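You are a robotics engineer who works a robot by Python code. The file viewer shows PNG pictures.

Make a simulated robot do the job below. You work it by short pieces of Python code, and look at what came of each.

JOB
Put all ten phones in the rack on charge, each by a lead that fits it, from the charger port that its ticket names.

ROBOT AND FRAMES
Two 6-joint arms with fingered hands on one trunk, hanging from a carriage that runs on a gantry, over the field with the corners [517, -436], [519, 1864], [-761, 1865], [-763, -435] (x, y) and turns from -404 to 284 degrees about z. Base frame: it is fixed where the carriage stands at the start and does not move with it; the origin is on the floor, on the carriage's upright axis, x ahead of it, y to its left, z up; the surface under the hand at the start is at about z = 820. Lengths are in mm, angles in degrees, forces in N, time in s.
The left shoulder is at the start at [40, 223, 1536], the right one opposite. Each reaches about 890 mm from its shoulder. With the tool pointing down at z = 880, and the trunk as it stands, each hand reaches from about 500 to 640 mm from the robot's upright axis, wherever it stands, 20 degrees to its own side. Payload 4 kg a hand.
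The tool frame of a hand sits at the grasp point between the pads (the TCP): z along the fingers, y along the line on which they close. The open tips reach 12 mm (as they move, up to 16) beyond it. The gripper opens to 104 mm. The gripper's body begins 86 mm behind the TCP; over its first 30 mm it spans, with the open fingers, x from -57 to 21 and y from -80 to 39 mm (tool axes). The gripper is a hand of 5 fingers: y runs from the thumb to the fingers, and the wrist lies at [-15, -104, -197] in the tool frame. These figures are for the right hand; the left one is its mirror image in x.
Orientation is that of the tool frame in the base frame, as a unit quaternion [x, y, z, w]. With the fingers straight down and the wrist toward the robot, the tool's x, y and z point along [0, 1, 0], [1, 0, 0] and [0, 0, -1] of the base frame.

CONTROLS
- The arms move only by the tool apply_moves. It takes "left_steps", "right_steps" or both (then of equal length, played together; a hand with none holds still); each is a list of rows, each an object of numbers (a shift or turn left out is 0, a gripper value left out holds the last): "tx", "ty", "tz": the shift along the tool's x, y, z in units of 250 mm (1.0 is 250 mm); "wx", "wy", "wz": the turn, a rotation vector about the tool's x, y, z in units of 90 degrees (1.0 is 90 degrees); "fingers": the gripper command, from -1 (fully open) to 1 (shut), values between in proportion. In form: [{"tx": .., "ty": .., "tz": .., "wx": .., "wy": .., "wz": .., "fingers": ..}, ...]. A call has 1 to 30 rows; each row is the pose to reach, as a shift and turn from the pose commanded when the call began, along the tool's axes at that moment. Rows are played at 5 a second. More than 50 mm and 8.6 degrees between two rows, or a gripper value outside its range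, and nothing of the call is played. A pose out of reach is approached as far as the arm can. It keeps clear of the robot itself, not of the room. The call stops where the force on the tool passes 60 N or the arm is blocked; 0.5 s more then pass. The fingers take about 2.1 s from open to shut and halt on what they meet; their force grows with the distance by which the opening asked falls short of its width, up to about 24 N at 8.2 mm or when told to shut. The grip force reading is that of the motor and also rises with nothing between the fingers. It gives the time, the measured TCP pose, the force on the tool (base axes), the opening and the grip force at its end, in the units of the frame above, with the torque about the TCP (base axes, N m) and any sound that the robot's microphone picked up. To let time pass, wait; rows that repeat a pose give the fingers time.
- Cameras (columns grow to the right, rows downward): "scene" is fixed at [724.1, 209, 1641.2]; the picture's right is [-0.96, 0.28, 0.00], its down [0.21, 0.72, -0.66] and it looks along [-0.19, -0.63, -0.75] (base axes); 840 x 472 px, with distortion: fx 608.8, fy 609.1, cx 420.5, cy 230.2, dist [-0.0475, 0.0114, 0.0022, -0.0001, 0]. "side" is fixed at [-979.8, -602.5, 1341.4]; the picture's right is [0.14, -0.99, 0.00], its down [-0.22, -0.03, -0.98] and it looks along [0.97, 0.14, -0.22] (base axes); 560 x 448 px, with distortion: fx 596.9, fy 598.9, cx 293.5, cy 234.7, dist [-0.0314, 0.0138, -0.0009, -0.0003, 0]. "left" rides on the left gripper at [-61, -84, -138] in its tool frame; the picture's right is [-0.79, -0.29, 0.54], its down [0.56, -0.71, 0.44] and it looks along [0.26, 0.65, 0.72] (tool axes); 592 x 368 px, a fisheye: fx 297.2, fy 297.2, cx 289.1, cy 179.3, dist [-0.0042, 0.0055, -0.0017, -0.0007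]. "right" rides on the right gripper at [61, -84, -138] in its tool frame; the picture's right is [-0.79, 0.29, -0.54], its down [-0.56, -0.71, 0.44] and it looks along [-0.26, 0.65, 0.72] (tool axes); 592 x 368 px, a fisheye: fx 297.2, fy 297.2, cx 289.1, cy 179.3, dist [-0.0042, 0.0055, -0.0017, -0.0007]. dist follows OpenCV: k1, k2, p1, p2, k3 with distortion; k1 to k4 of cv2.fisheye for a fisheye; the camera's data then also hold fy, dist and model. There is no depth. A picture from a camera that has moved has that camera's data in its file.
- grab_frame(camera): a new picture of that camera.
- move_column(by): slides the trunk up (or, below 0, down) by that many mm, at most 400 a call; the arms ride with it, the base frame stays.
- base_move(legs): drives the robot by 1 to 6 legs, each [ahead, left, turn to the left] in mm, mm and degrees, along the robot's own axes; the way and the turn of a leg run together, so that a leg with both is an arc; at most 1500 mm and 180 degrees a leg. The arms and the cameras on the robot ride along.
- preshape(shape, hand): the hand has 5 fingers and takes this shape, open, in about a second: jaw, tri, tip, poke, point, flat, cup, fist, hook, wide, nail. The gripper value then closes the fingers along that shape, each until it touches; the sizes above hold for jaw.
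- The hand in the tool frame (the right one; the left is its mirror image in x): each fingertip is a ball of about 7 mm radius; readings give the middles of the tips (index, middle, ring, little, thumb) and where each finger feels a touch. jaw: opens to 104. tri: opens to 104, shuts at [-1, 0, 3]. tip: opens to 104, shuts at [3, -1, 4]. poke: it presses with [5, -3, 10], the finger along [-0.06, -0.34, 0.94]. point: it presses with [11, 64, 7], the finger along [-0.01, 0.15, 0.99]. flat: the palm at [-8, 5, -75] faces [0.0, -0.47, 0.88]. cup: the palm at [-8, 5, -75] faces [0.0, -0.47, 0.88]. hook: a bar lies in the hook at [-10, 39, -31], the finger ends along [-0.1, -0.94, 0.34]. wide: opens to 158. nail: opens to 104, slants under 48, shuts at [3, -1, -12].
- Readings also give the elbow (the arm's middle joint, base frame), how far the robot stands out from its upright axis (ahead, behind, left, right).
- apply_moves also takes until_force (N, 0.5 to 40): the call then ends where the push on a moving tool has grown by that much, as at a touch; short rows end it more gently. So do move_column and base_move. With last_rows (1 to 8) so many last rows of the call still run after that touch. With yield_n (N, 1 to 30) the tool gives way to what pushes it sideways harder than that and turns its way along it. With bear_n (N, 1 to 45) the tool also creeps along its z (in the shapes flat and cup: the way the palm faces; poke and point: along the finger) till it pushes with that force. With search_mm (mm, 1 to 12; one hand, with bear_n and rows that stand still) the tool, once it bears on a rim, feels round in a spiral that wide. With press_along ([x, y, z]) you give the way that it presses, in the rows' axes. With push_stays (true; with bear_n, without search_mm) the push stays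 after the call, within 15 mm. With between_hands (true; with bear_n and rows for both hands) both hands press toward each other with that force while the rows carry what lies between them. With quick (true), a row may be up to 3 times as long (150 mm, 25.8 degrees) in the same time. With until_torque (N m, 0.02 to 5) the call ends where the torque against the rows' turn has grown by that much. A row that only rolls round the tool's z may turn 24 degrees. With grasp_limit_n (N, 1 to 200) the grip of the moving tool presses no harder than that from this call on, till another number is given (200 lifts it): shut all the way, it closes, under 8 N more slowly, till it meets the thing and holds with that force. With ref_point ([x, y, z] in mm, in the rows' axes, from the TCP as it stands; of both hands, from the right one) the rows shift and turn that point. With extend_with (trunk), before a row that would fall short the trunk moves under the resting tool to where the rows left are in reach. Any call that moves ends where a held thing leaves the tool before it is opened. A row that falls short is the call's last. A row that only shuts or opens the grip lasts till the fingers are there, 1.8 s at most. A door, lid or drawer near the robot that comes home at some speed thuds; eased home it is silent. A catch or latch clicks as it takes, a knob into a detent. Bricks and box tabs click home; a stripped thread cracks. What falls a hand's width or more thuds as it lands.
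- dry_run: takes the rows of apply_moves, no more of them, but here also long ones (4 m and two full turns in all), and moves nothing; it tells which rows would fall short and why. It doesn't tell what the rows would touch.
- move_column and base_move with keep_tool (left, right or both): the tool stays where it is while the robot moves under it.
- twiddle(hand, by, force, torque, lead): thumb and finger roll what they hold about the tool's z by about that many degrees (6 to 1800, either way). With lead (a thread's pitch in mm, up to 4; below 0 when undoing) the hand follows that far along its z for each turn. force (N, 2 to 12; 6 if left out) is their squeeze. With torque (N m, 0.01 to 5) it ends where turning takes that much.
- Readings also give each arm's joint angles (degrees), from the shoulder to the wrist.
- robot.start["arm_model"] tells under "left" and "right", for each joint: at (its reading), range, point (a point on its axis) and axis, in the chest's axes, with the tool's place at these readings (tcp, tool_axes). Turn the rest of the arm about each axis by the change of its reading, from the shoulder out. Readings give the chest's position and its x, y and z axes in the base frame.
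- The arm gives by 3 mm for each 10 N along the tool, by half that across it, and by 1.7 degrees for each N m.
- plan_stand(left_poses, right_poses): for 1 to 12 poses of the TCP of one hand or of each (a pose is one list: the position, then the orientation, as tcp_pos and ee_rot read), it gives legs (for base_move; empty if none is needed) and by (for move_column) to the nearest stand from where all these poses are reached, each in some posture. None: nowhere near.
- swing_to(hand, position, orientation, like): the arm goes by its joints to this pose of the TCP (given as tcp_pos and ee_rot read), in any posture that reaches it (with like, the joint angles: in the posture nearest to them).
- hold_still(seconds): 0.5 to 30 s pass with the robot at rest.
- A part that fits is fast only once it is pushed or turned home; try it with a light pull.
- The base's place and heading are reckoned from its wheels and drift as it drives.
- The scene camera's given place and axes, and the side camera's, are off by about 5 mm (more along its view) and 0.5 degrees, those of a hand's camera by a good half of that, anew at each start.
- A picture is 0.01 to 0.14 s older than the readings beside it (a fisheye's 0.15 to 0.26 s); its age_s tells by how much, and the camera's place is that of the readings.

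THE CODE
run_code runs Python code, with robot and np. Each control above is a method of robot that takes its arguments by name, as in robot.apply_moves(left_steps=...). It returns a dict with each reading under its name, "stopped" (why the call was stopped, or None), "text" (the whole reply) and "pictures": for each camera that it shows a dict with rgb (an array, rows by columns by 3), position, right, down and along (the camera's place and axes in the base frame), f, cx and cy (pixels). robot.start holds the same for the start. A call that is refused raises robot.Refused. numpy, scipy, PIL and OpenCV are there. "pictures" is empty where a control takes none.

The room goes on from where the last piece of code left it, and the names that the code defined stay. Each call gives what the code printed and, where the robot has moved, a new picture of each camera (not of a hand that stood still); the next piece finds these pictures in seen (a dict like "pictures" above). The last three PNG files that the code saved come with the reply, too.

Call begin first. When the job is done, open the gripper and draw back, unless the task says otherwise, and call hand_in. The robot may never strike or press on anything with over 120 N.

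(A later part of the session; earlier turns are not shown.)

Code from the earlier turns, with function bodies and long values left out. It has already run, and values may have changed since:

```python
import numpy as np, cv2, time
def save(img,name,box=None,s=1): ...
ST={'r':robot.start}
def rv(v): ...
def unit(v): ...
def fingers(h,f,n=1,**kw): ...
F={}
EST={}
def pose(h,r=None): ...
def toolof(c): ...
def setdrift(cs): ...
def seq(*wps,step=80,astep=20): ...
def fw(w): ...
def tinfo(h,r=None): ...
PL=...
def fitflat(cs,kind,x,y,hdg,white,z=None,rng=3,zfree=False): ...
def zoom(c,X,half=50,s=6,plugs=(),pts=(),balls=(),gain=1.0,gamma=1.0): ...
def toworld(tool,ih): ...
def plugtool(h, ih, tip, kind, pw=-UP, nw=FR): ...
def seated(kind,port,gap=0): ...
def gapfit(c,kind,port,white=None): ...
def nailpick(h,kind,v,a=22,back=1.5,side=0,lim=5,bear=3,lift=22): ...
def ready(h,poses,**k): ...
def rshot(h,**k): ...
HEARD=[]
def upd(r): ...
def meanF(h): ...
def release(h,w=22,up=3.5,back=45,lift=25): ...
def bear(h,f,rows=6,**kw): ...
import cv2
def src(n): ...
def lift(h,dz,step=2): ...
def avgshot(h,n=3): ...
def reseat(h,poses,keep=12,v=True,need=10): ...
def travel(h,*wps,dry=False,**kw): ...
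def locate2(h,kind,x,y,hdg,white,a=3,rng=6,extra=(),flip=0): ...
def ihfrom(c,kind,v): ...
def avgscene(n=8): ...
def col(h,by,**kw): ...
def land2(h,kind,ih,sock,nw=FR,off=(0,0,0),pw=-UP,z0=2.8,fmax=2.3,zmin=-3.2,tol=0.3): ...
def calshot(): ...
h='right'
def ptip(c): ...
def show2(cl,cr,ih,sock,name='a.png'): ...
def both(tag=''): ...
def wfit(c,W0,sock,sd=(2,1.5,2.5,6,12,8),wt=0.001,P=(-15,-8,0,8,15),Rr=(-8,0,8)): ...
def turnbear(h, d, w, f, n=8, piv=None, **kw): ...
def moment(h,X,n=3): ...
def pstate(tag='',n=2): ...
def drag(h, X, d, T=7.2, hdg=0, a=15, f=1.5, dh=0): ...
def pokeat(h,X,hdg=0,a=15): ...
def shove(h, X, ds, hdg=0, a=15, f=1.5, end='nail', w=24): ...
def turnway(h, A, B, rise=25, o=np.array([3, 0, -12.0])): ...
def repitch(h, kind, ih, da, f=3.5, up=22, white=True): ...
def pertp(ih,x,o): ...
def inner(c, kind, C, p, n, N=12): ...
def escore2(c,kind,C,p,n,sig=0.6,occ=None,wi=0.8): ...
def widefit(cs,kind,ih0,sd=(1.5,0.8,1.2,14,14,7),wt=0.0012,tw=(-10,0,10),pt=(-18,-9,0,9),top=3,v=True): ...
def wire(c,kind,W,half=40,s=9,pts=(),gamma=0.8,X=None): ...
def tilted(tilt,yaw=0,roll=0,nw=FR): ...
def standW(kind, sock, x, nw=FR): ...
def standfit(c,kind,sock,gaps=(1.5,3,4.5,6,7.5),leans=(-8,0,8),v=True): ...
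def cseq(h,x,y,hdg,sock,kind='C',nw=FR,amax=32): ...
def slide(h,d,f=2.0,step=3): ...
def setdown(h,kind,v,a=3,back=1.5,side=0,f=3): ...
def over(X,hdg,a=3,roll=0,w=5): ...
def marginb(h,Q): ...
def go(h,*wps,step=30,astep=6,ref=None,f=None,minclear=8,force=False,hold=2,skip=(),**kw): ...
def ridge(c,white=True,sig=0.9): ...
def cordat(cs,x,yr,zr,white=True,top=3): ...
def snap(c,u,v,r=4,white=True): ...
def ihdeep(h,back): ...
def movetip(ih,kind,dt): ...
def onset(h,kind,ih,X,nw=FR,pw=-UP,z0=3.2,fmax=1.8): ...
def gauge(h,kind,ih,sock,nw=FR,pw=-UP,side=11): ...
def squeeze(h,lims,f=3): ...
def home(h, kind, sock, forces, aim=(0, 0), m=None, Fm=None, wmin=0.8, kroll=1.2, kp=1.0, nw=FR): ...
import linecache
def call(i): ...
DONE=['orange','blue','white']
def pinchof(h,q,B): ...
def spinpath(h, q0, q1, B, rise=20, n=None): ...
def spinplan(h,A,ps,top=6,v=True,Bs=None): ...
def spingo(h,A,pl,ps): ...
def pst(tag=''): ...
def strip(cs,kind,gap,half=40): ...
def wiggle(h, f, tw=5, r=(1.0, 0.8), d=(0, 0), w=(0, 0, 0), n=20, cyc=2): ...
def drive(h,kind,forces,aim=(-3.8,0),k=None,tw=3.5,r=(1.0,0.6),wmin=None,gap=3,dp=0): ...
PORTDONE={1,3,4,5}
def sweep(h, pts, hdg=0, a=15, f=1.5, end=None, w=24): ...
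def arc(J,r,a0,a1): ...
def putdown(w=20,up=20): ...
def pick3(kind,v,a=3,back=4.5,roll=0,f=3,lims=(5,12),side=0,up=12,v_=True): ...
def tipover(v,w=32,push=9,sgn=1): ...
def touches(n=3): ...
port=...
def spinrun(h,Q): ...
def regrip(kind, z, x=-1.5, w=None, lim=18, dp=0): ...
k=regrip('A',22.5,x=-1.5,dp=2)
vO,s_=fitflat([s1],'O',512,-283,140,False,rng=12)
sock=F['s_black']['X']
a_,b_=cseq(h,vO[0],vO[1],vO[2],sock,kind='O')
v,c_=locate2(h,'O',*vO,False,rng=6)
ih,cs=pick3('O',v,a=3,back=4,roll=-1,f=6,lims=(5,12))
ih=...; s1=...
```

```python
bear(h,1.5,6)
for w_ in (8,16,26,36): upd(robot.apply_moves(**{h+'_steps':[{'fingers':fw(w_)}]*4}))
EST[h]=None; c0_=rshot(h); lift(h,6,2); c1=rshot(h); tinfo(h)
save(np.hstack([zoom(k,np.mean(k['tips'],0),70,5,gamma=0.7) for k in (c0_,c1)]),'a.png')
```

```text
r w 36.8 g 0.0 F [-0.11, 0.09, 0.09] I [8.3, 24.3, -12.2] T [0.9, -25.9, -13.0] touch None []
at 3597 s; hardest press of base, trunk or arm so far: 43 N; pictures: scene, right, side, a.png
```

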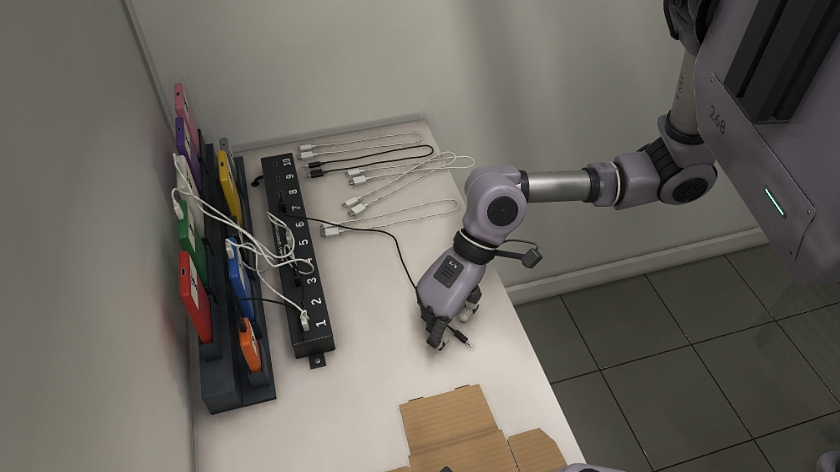

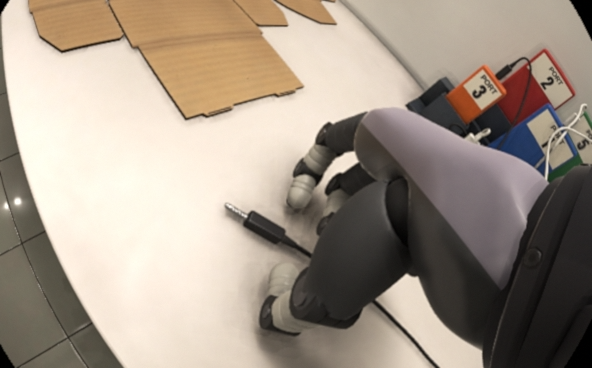

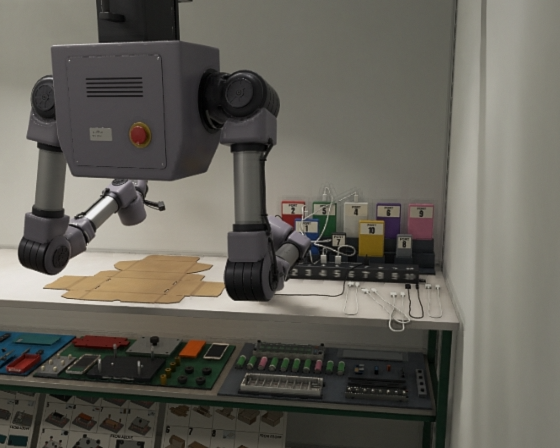

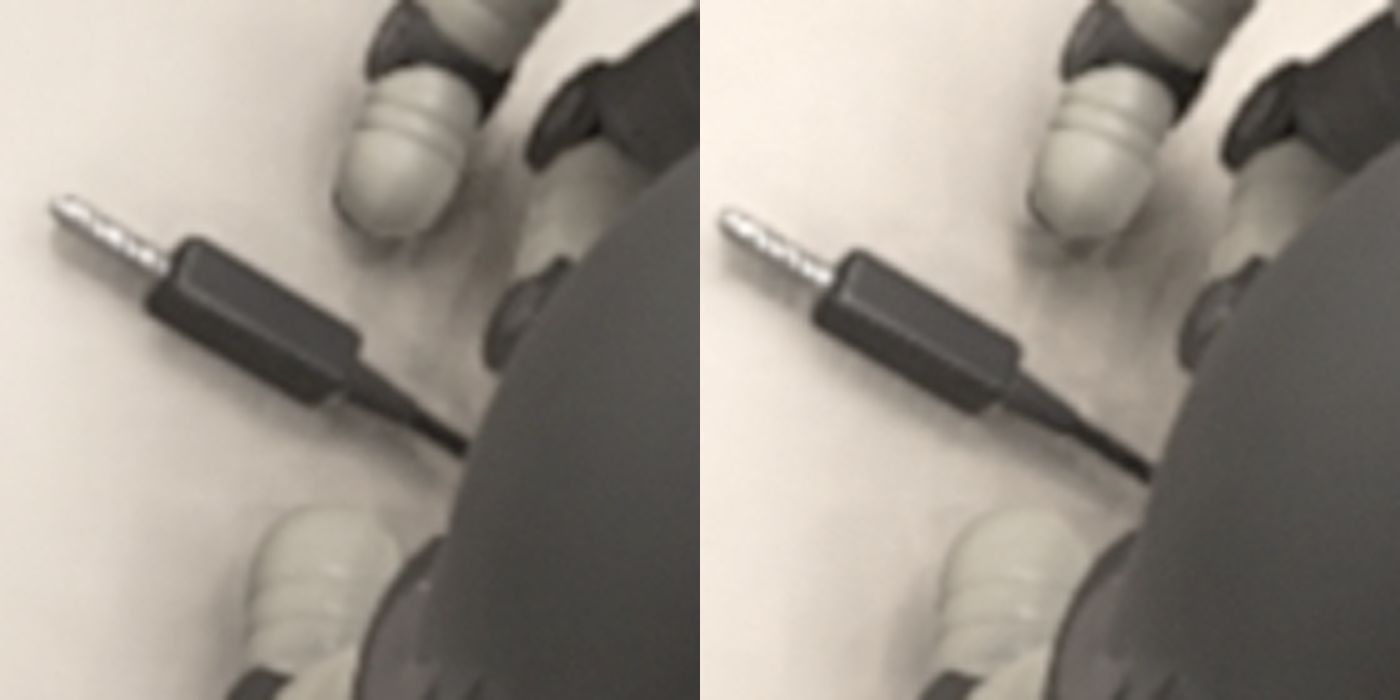

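```python
n_=0
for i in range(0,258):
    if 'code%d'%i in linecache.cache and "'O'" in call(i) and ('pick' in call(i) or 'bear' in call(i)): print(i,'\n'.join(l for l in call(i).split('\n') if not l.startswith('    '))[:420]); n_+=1
print(src('nailpick'))
lift(h,25,6); fingers(h,fw(18),2); v,c_=locate2(h,'O',514,-268,120,False,rng=7)
```

```text
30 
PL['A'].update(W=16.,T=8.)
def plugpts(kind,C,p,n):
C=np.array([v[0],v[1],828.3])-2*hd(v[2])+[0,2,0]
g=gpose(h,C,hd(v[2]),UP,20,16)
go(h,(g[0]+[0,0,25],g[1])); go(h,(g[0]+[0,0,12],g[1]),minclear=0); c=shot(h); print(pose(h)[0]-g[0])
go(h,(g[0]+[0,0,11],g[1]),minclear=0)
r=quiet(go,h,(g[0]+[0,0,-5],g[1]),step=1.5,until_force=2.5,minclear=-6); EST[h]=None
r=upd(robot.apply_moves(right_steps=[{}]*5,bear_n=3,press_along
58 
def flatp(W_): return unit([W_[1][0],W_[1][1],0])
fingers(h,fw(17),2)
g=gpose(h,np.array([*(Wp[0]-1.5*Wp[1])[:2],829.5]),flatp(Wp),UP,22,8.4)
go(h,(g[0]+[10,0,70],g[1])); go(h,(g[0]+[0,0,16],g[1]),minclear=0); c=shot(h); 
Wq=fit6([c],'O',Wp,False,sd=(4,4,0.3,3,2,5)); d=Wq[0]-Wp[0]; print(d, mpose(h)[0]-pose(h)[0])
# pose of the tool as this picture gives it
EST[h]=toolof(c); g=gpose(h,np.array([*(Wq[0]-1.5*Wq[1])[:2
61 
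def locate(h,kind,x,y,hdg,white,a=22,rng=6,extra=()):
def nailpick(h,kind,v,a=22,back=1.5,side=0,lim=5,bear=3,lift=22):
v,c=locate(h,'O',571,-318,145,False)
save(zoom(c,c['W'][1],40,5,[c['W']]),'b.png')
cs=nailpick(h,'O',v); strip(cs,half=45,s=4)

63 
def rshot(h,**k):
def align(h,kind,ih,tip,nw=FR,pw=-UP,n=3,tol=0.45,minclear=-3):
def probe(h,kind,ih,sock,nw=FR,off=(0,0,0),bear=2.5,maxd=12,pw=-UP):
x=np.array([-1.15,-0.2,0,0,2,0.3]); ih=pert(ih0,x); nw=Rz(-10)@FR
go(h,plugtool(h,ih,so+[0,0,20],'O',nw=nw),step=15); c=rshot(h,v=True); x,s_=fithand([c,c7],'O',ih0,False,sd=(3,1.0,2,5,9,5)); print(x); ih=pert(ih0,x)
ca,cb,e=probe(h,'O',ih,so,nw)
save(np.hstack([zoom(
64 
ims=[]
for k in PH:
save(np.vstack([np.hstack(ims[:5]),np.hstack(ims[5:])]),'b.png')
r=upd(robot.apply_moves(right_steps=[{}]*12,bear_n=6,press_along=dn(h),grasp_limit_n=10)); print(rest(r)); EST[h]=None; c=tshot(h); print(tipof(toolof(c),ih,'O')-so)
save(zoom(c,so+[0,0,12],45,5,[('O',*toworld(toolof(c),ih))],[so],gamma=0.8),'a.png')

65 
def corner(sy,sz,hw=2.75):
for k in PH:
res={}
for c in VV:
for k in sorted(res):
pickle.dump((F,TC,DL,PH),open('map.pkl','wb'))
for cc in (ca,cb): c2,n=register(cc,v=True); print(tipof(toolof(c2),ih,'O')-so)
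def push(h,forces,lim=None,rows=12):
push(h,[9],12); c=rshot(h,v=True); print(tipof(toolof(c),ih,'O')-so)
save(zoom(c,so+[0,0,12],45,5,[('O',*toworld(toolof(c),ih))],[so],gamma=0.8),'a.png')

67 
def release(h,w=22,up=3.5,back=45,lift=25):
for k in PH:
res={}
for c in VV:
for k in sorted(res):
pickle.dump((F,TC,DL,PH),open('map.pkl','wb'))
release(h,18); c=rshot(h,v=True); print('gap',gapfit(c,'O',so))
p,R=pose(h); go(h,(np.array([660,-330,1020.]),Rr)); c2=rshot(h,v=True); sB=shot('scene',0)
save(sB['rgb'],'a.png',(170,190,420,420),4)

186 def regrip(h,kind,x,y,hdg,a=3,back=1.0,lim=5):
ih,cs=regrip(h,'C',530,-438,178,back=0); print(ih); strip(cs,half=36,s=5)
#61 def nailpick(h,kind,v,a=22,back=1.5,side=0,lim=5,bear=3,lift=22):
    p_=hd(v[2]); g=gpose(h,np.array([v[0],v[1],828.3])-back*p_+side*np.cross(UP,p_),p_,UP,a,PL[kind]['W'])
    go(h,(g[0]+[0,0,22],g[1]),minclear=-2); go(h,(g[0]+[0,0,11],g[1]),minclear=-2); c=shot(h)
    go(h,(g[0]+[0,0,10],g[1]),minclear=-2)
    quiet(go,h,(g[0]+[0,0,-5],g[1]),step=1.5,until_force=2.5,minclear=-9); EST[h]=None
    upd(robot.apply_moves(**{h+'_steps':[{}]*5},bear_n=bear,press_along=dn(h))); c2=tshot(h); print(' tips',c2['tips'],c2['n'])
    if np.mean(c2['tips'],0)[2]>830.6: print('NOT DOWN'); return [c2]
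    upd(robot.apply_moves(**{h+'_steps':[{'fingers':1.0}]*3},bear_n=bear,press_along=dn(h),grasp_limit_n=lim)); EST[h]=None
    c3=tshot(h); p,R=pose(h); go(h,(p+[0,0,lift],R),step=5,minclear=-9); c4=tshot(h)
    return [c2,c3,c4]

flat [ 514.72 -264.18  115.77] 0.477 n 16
at 3602 s; hardest press of base, trunk or arm so far: 43 N; pictures: scene, right, side
```

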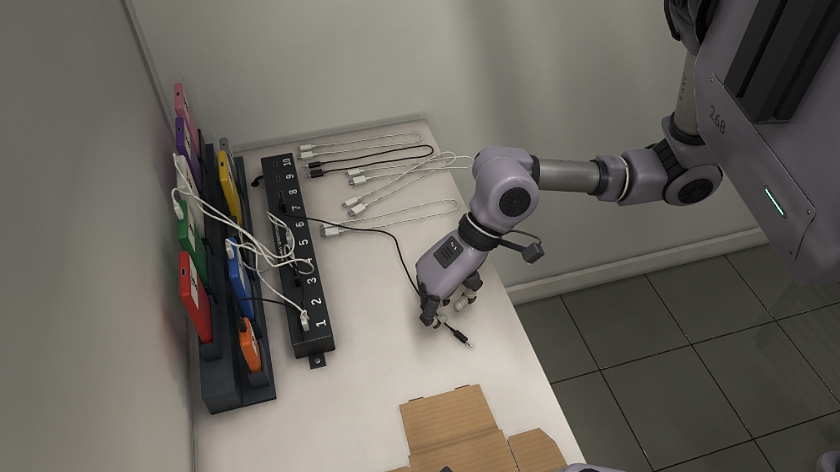

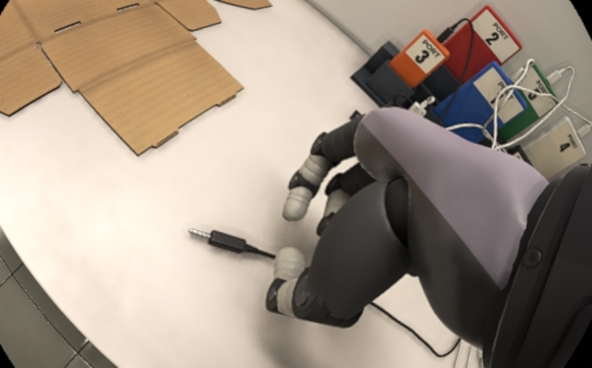

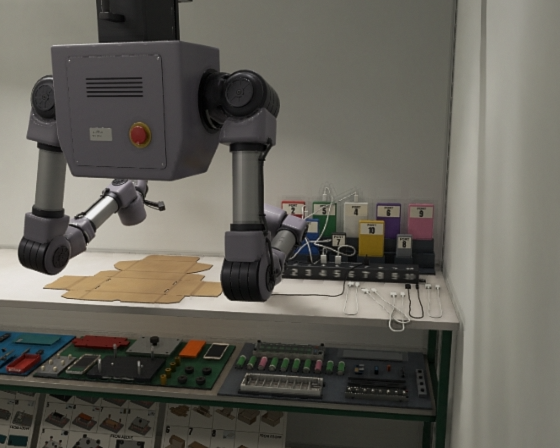

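```python
cs=nailpick(h,'O',v,a=20,back=2.5); tI_,tT_,w_,_=touches(2); print(tI_,tT_,w_)
if len(cs)==3 and w_>3:
    vv,s_=fitflat([cs[1]],'O',*v,False,rng=3); ih=ihfrom(cs[1],'O',vv); print(vv,ih)
    ih=widefit([cs[2]],'O',ih,sd=(1.5,1,1.2,6,6,5),pt=(-4,4),tw=(0,)); print(ih); im0=wire(cs[2],'O',toworld(toolof(cs[2]),ih),45,7,gamma=0.6)
    pw,nw=tilted(0); T=lambda d,kind='O':plugtool(h,ih,sock+np.array(d,float),kind,pw,nw)
    p_,R_=pose(h); ws=[(p_+[40,-30,60],R_),(p_+[90,-90,150],R_),T([-160,-10,70]),T([-70,-10,45])]
    travel(h,*ws,minclear=-5); reseat(h,seq(T([-70,-10,45]),T([0,0,10]),T([0,0,-14])),keep=15,need=15); c1=rshot(h,wide=True)
    if c1['n']>=5: setdrift([c1])
    c2=avgshot(h); s1=avgscene(); print(c2['n'],*touches(2)); ih=widefit([c2],'O',ih,sd=(1,1,1,6,5,5),pt=(-4,4),tw=(0,)); print(ih)
    save(np.hstack([im0,wire(c2,'O',toworld(toolof(c2),ih),45,7,gamma=0.6),cv2.resize(s1['rgb'][160:310,190:340],(630,630),interpolation=cv2.INTER_CUBIC)]),'a.png')
```

```text
r w 18.9 g 0.0 F [-0.16, -0.66, 3.11] I [7.2, 15.7, -12.3] T [0.4, -16.5, -13.5] touch [None, None, None, None, [-4.2, -10.6, -6.1]] [] 
 tips [array([ 531.86, -259.38,  828.33]), array([ 501.33, -271.7 ,  829.11])] 9
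r w 5.4 g 4.6 F [-0.19, 0.39, 2.57] I [6.7, 7.0, -12.0] T [1.0, -11.8, -14.0] touch [[4.7, 2.8, -10.5], None, None, None, [0.9, -7.6, -9.4]] [] 
r w 5.1 g 2.9 F [-0.09, 0.06, 0.02] I [6.7, 7.0, -12.0] T [0.1, -11.5, -13.8] touch [[4.0, 2.4, -12.1], None, None, None, [1.9, -7.5, -11.8]] [] 
[  3.6   2.2 -12. ] [  1.7  -6.9 -11.9] 5.1
[ 512.95 -264.39  113.62] (array([ 3.92, -2.99, -7.96]), array([ 0.91, -0.23,  0.34]), array([ 0.34, -0.06, -0.94]))
 wide [(0.391, [0.1, 0.2, -0.4, 4.9, 1.4, 6.2]), (0.379, [0.1, 0.2, -0.4, 0.8, 0.2, 4.0])]
(array([ 3.78, -3.41, -7.52]), array([ 0.87, -0.34,  0.36]), array([ 0.39,  0.01, -0.92]))
  stand [ 150.  -20. 1540.  -10.] poses 10 score 29 [ 17  23  37 -63  62  22]
  stand [ 200.  -70. 1440.  -10.] poses 4 score 30 [ 27  23  32 -64  74   2]
reseat 32 [ 200. -120. 1340.  -10.] way 30 [ 17  25  66 -69  63  26] [ 33  17  34 -72  67   9]
drift yaw -0.02 at work [-1.44  1.29  0.  ]
27 [  5.2   2.2 -12.2] [  3.4  -6.  -12.2] 4.0 [[7.2, 7.8, -10.9], [0.4, -12.3, -12.6]]
 wide [(0.346, [0.9, 0.5, 0.9, -7.7, -2.7, -5.0]), (0.302, [1.2, 1.3, 0.3, -4.1, 3.9, -0.0])]
(array([ 4.82, -3.97, -8.14]), array([ 0.91, -0.25,  0.32]), array([ 0.31, -0.1 , -0.95]))
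at 3643 s; hardest press of base, trunk or arm so far: 43 N; pictures: scene, right, left, side, a.png
```

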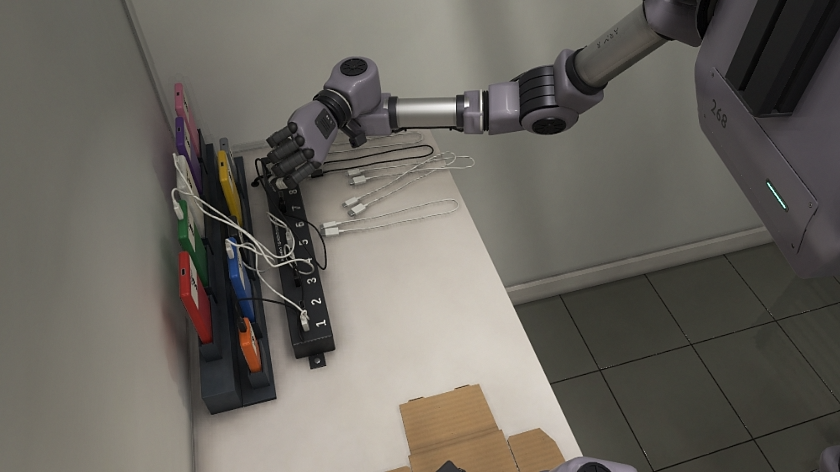

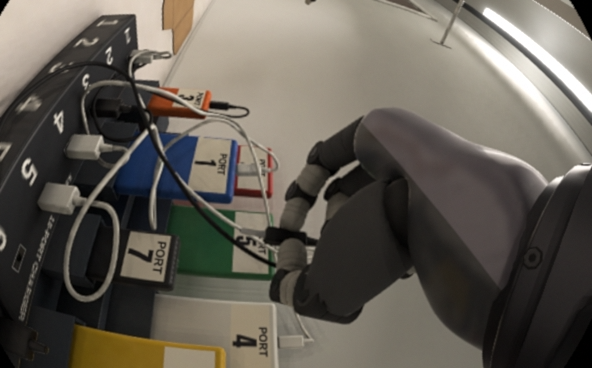

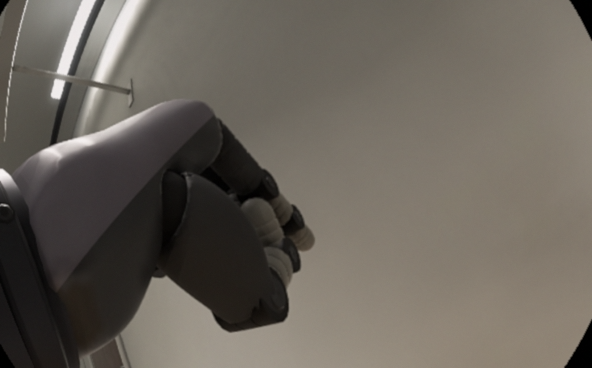

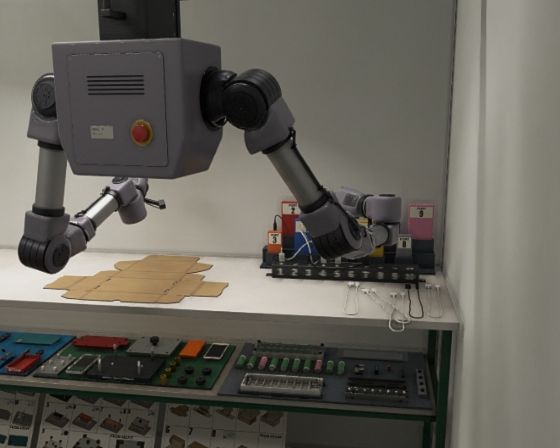

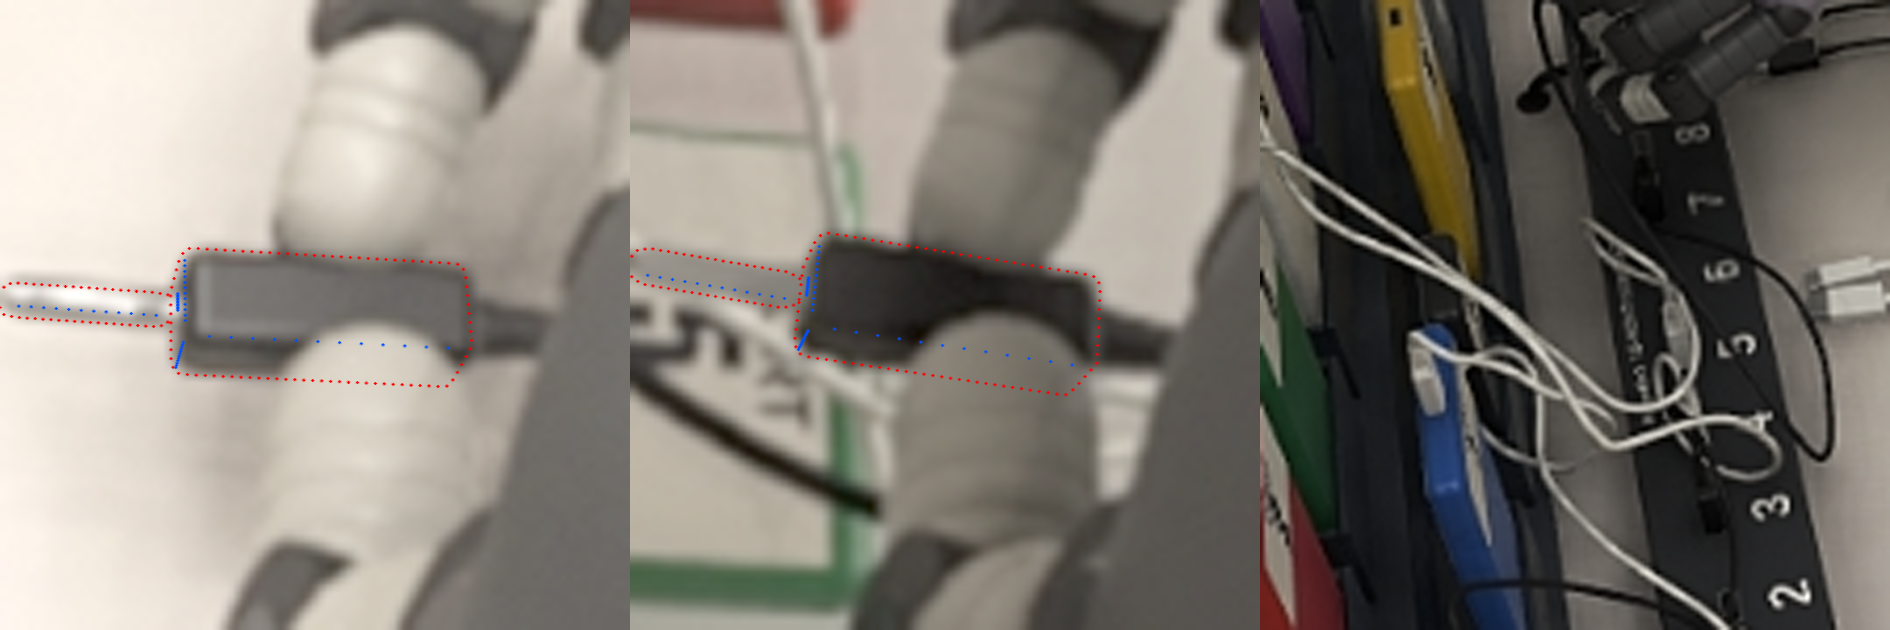

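```python
go(h,T([-35,-6,16]),T([-3,-3,10]),step=6,minclear=-12,until_force=4); c2=avgshot(h); print(c2['n'],meanF(h),*touches(1))
ih=widefit([c2],'O',ih,sd=(0.8,0.8,0.8,5,4,4),pt=(-3,3),tw=(0,)); print(ih); im0=wire(c2,'O',toworld(toolof(c2),ih),50,7,[sock],gamma=0.6)
ih=gauge(h,'O',ih,sock,nw,pw,side=-7); print(ih)
c_,e,d,tot=land2(h,'O',ih,sock,nw,pw=pw,fmax=1.8,zmin=-4); k=pst('landed')
save(np.hstack([im0,wire(k,'O',toworld(toolof(k),ih),50,7,[sock],gamma=0.6)]),'a.png')
```

```text
12 [ 0.01 -0.35 -0.27] [  5.3   1.4 -11.2] [  3.   -7.2 -12.1] 3.9 [[6.3, 7.2, -11.9], [0.4, -12.3, -12.6]]
 wide [(0.209, [-0.2, 0.7, 0.3, 3.9, 0.7, 1.3]), (0.202, [-0.3, 0.6, -0.0, 2.8, 3.3, 0.2])]
(array([ 4.49, -4.69, -8.42]), array([ 0.9 , -0.27,  0.33]), array([ 0.33, -0.04, -0.94]))
 onset [(2.82, -0.08), (1.8, -0.14), (0.74, -0.13), (-0.21, 0.06), (-0.2, -0.24), (-1.18, 2.28)] -> -0.22
 tip is really off by [3.61 1.71 0.12] ray [0.9  0.43 0.03]
(array([ 4.5 , -4.5 , -7.95]), array([ 0.87, -0.21,  0.45]), array([ 0.45, -0.06, -0.89]))
 land [0 0] 8 [([0.5, 0.1, -0.7], [0.1, -0.1, -0.1]), ([0.5, -0.0, -1.0], [0.1, 0.2, 1.2]), ([0.2, -0.4, -1.3], [0.2, 0.2, 2.3])] d -1.5
landed pinch [-2.7  1.4 27.7] F [ 0.3 -0.   2. ] yaw -3.3 roll -5.2 pitch 26 w 3.6 n 13
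at 3681 s; hardest press of base, trunk or arm so far: 43 N; pictures: scene, right, left, side, a.png
```

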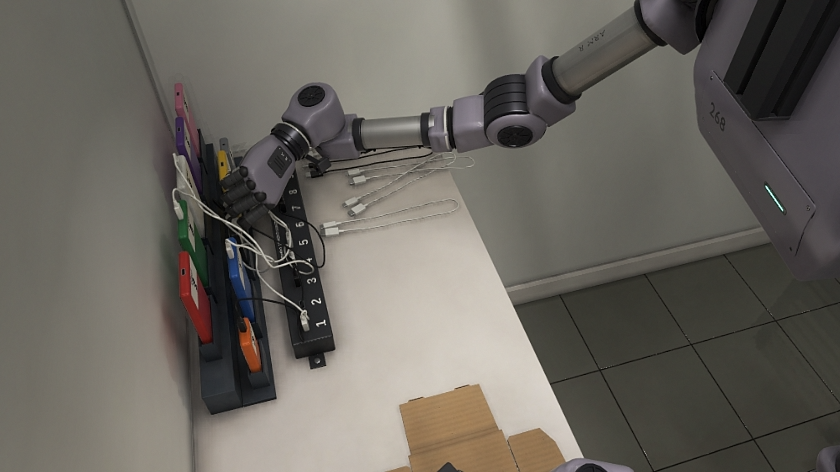

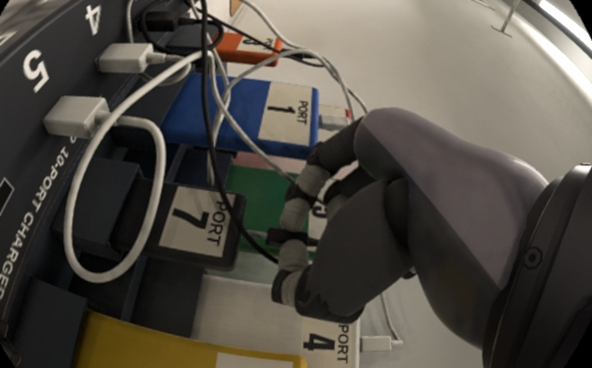

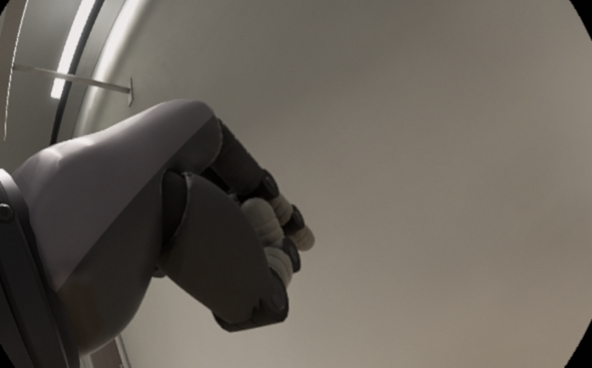

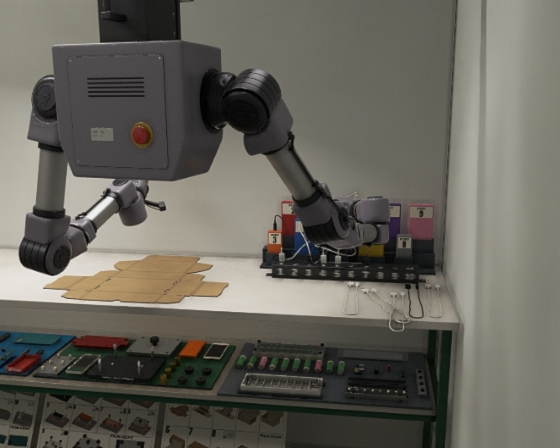

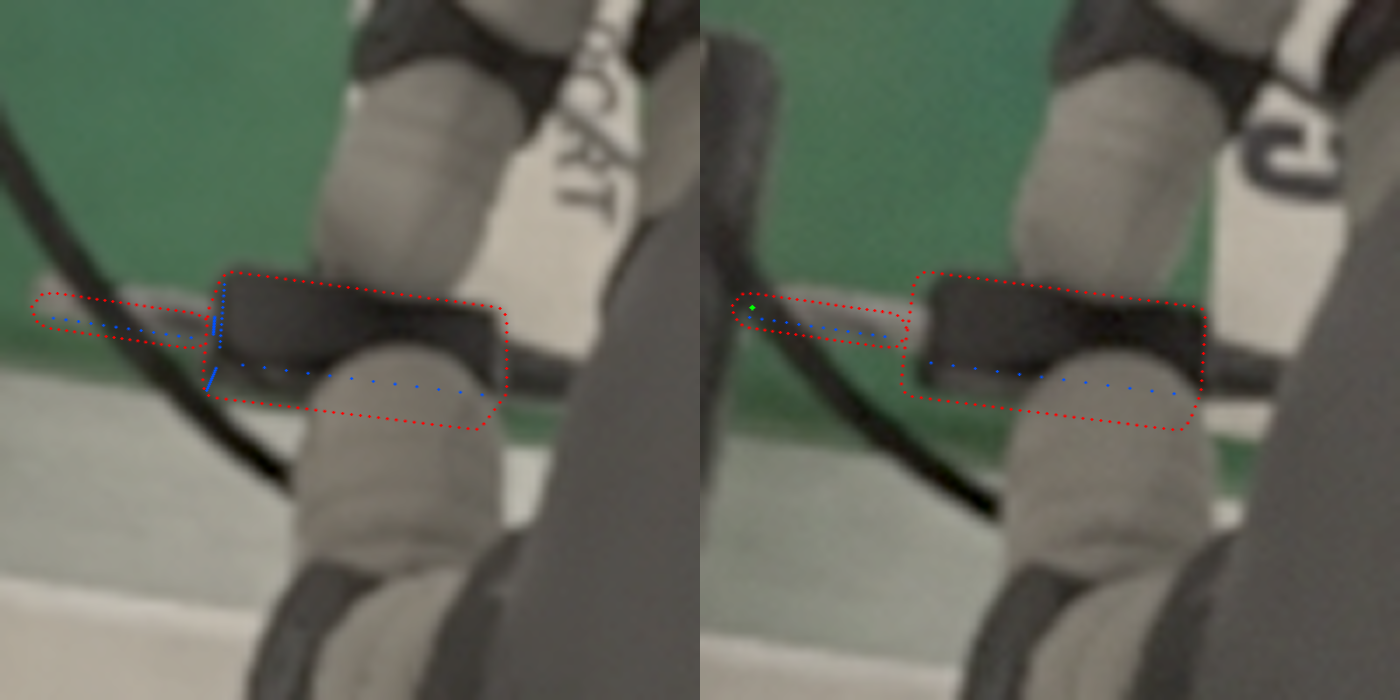

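```python
col(h,5); ih=(np.array([4.49,-4.69,-8.42]),unit([0.9,-0.27,0.33]),unit([0.33,-0.04,-0.94])); ih=(ih[0],ih[1],unit(ih[2]-ih[1]*(ih[1]@ih[2])))
R_=toolof(c2)[1]; up_=R_.T@np.array([-0.43,0.9,0]); ih=movetip((ih[0]+0.7*up_,ih[1],ih[2]),'O',1.0*up_)
c_=rshot(h); go(h,T([0,0,5]),step=3,minclear=-14); c3=avgshot(h); ims=[wire(c3,'O',toworld(toolof(c3),ih),45,6,[sock],gamma=0.55)]
ray=unit((sock-c3['position'])*[1,1,0])
for s_ in (0,-1.6,1.6):
    c_,e,d,tot=land2(h,'O',ih,sock,nw,off=ray*s_,pw=pw,fmax=1.6,zmin=-4); ims.append(wire(c_,'O',toworld(toolof(c_),ih),45,6,[sock],gamma=0.55))
    if d<-2.6: break
    col(h,3.5)
save(np.hstack(ims[:1]+ims[-2:]),'a.png')
```

```text
land [0. 0.] 11 [([0.4, -0.5, -0.4], [0.0, 0.3, 0.3]), ([0.3, -0.4, -1.3], [0.0, 0.5, 0.3]), ([0.3, -0.4, -1.4], [0.1, -0.0, 0.5]), ([0.1, -0.4, -2.0], [-0.4, 0.2, 0.9]), ([0.4, -0.6, -3.6], [0.2, -0.2, 0.6]), ([0.3, -0.1, -3.9], [-0.2, 0.5, 1.7])] d -4.5
at 3709 s; hardest press of base, trunk or arm so far: 43 N; pictures: scene, right, side, a.png
```

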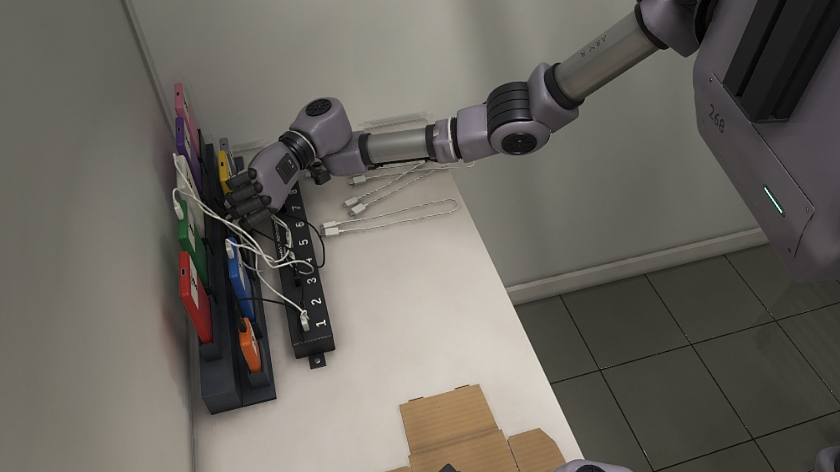

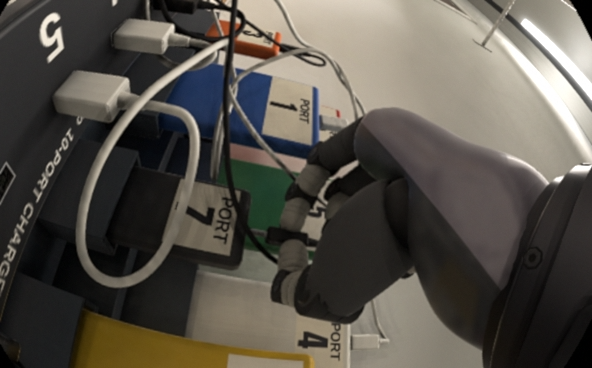

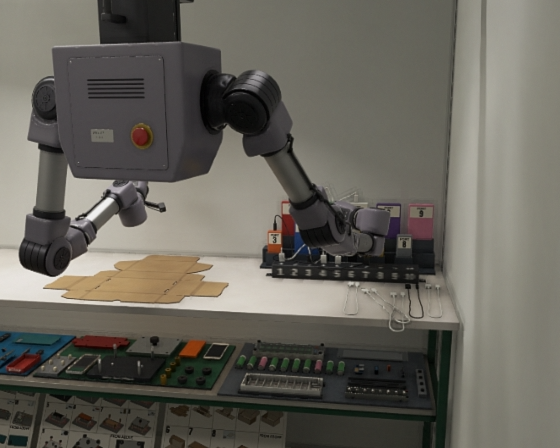

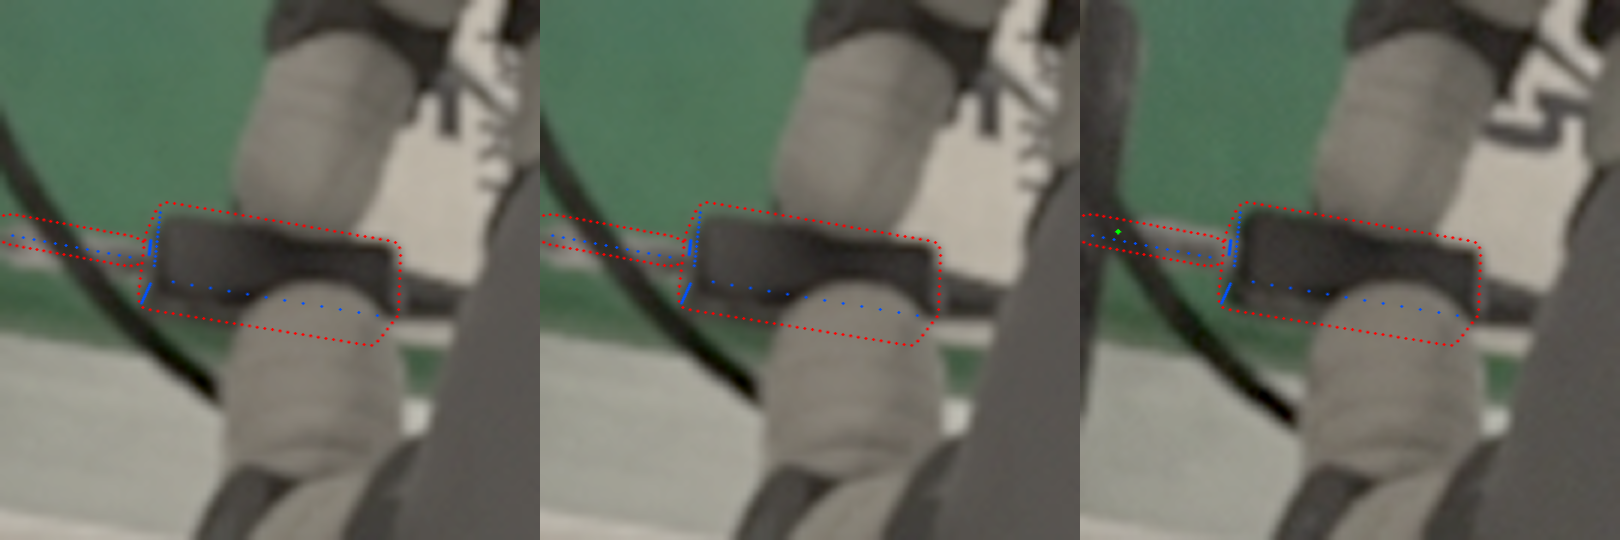

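```python
cs=[]; n0=len(HEARD); bear(h,3.5,10); cs.append(pst('3.5'))
squeeze(h,(8,),3); k=cs[-1]; turnbear(h,np.clip(0.5*k['Fm'][:2],-1,1)+[-0.5,0],(0,0,0),6,n=10); cs.append(pst('6')); print(ST['r'].get(h+'_touch'),HEARD[n0:]); s1=avgscene()
save(np.hstack([wire(k,'O',seated('O',sock,3)[1:],45,6,[sock],0.5) for k in cs]+[zoom(s1,sock,30,9,pts=[sock],gamma=0.55)]),'a.png')
```

```text
3.5 pinch [-2.2  0.5 23.2] F [-0.4  0.5  2.6] yaw 0.9 roll -3.5 pitch 19 w 3.5 n 10
6 pinch [-4.4  0.5 18.7] F [0.  0.7 4.8] yaw -2.5 roll -8.5 pitch 18 w 3.0 n 7
[[4.2, 2.2, -8.9], None, None, None, [0.8, -6.8, -10.7]] []
at 3716 s; hardest press of base, trunk or arm so far: 43 N; pictures: scene, right, side, a.png
```

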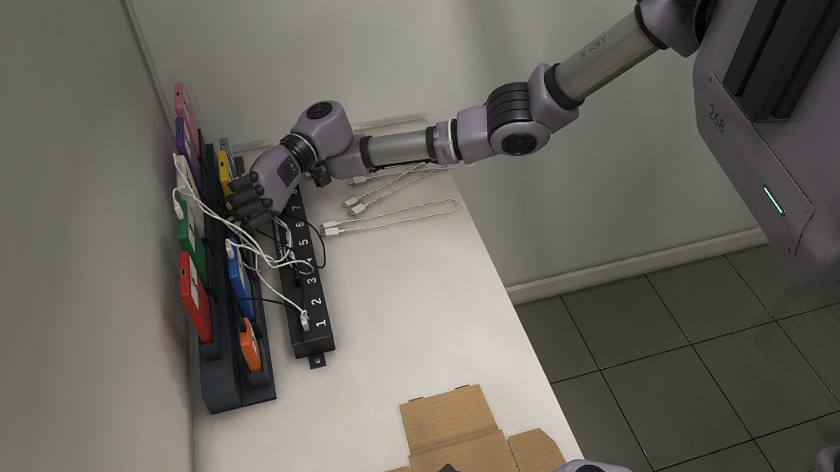

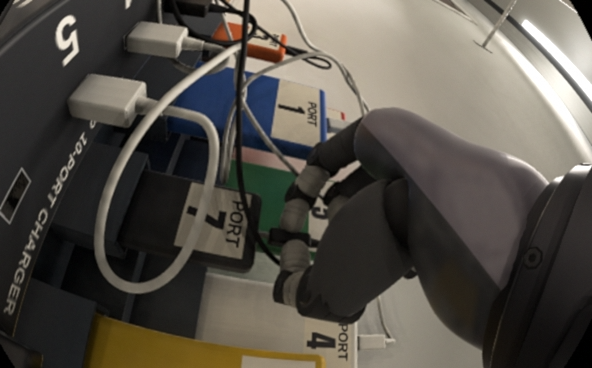

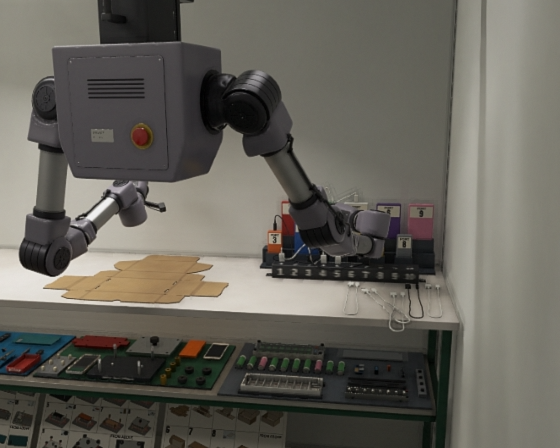

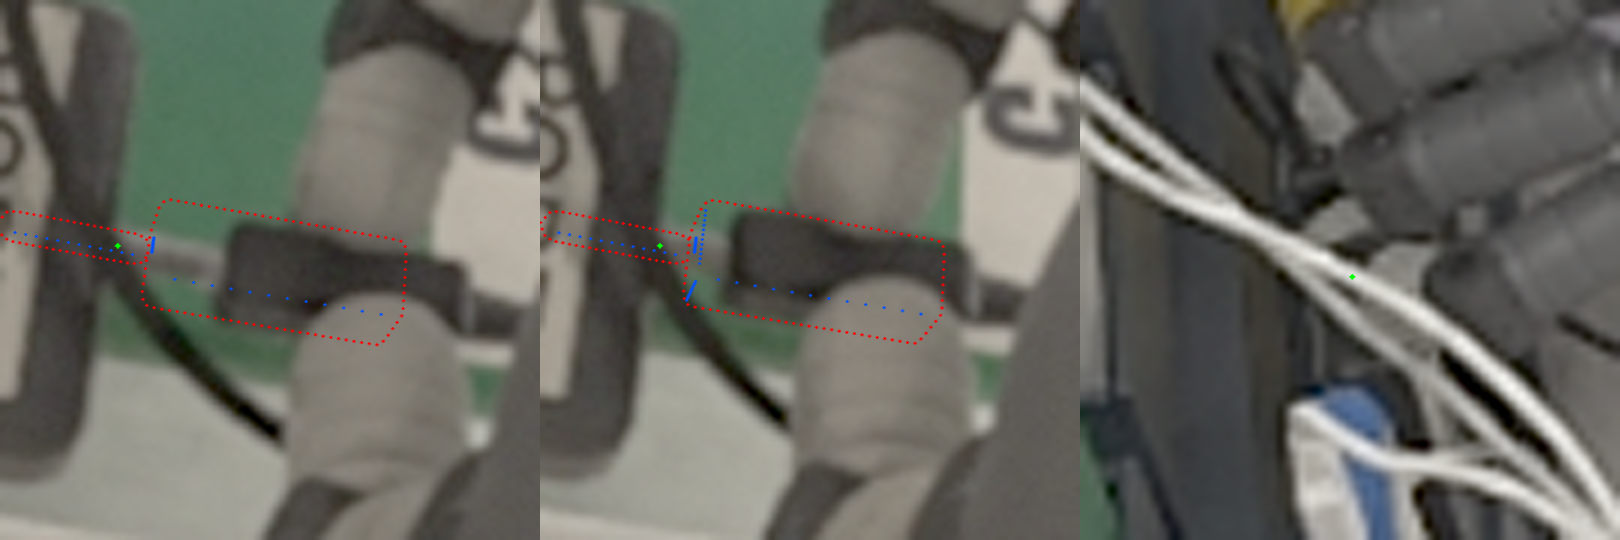

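```python
k=regrip('O',23.0,x=-2.0,w=15,lim=12)
ok=drive(h,'O',(7,9.5,12),aim=tuple(k['m'][:2]+np.clip(0.3*k['Fm'][:2],-1,1)),k=k,tw=0,r=(0.6,0.5),gap=1)
```

```text
regrip pinch [-1.6 -0.9 24.5] F [-0.4  0.6  0. ] yaw 0.9 roll -12.1 pitch 18 w 3.4 n 6
[[5.0, 2.7, -12.3], None, None, None, [1.4, -4.7, -12.3]]
7 pinch [-0.9  0.9 21.7] F [-0.4  1.9  6. ] yaw 0.6 roll -14.7 pitch 18 w 3.3 n 9
9.5 pinch [-3.6 -0.8 19.9] F [-0.2  2.8  9.1] yaw 2.3 roll -11.9 pitch 17 w 3.3 n 7
>> heard: snap t 3739.3
12 pinch [-1.8 -0.5 15.2] F [ 0.1  2.9 11.5] yaw 3.1 roll -14.0 pitch 17 w 2.9 n 3
at 3740 s; hardest press of base, trunk or arm so far: 43 N; pictures: scene, right, side, a.png
```

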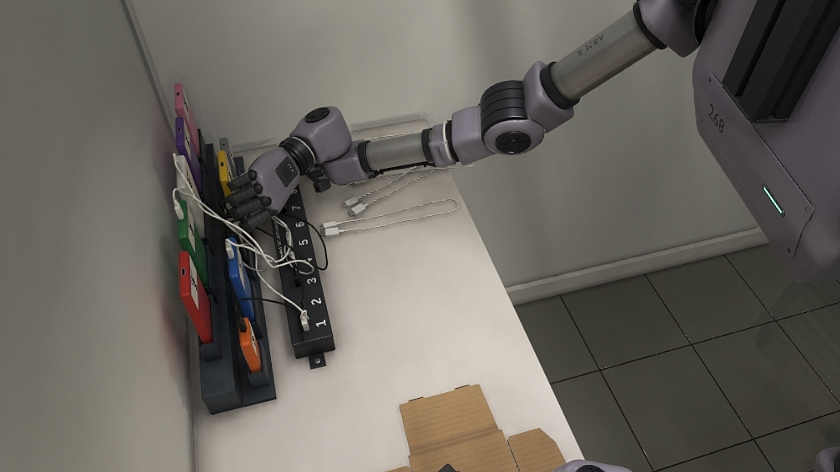

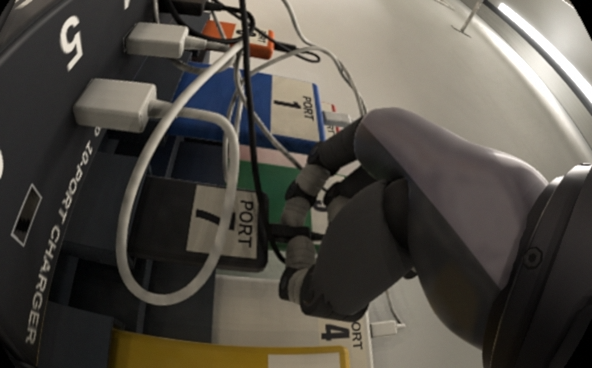

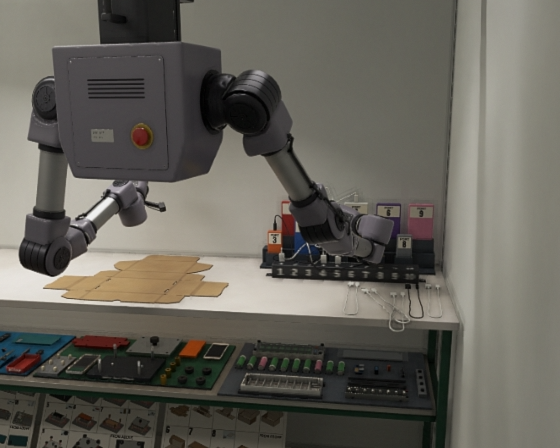

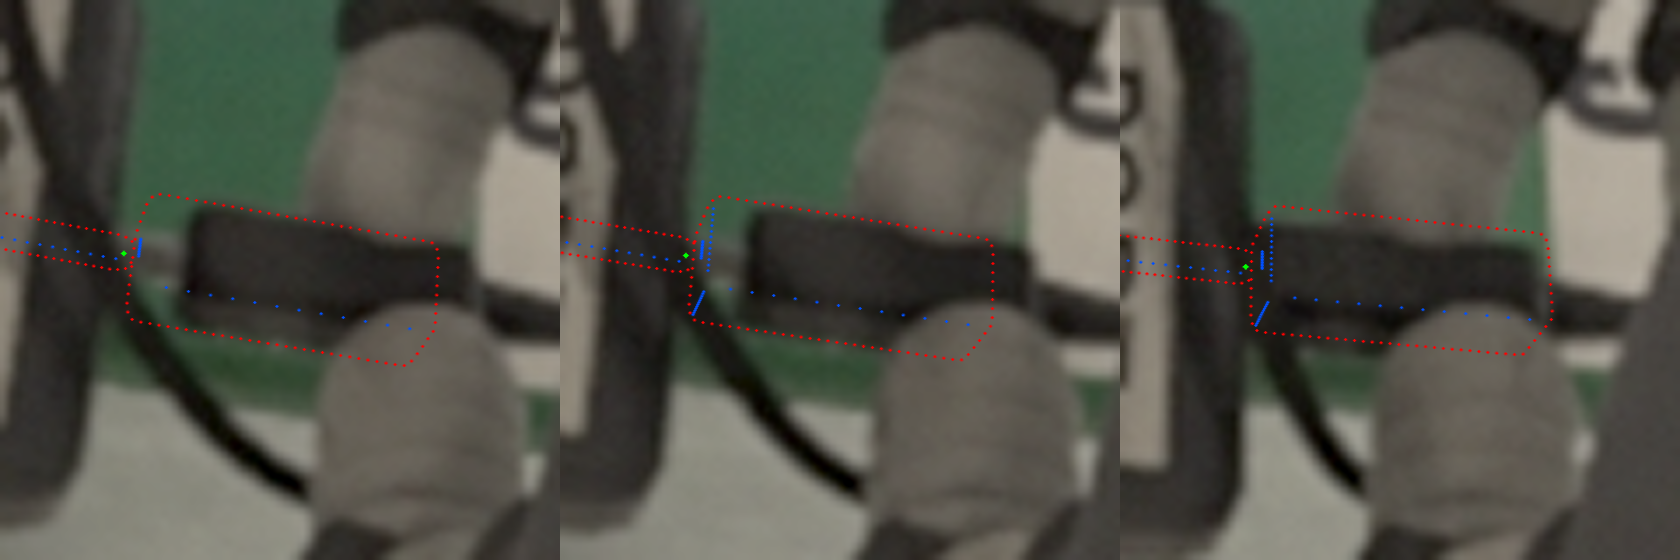

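```python
turnbear(h,(1.5,1.0),(0,0,0),1.5,n=6); release(h,w=15,up=1.0,back=50,lift=25); c2=avgshot(h,3); DONE.append('black')
p_,R_=pose(h); go(h,(p_+[-70,-5,45],R_),minclear=0,step=10); c3=avgshot(h); p_,R_=pose(h); travel(h,(p_+[-90,0,60],R_)); s1=avgscene()
save(np.hstack([wire(c2,'O',seated('O',sock,0.5)[1:],40,10,[sock],0.6),cv2.resize(s1['rgb'][130:380,150:500],(1120,800),interpolation=cv2.INTER_CUBIC)]),'a.png'); save(cv2.resize(c3['rgb'][:,:330],None,fx=3,fy=3,interpolation=cv2.INTER_CUBIC),'b.png'); print(HEARD[-2:])
```

```text
r w 16.3 g 0.0 F [-0.04, 0.18, 0.65] I [7.3, 13.7, -11.9] T [0.4, -16.6, -13.4] touch None [] 
  stand None poses 2 score 38 [-16  49 106 -40  37  20]
[(3558.6, 'heard: snap'), (3739.3, 'heard: snap')]
at 3753 s; hardest press of base, trunk or arm so far: 43 N; pictures: scene, right, side, a.png, b.png
```

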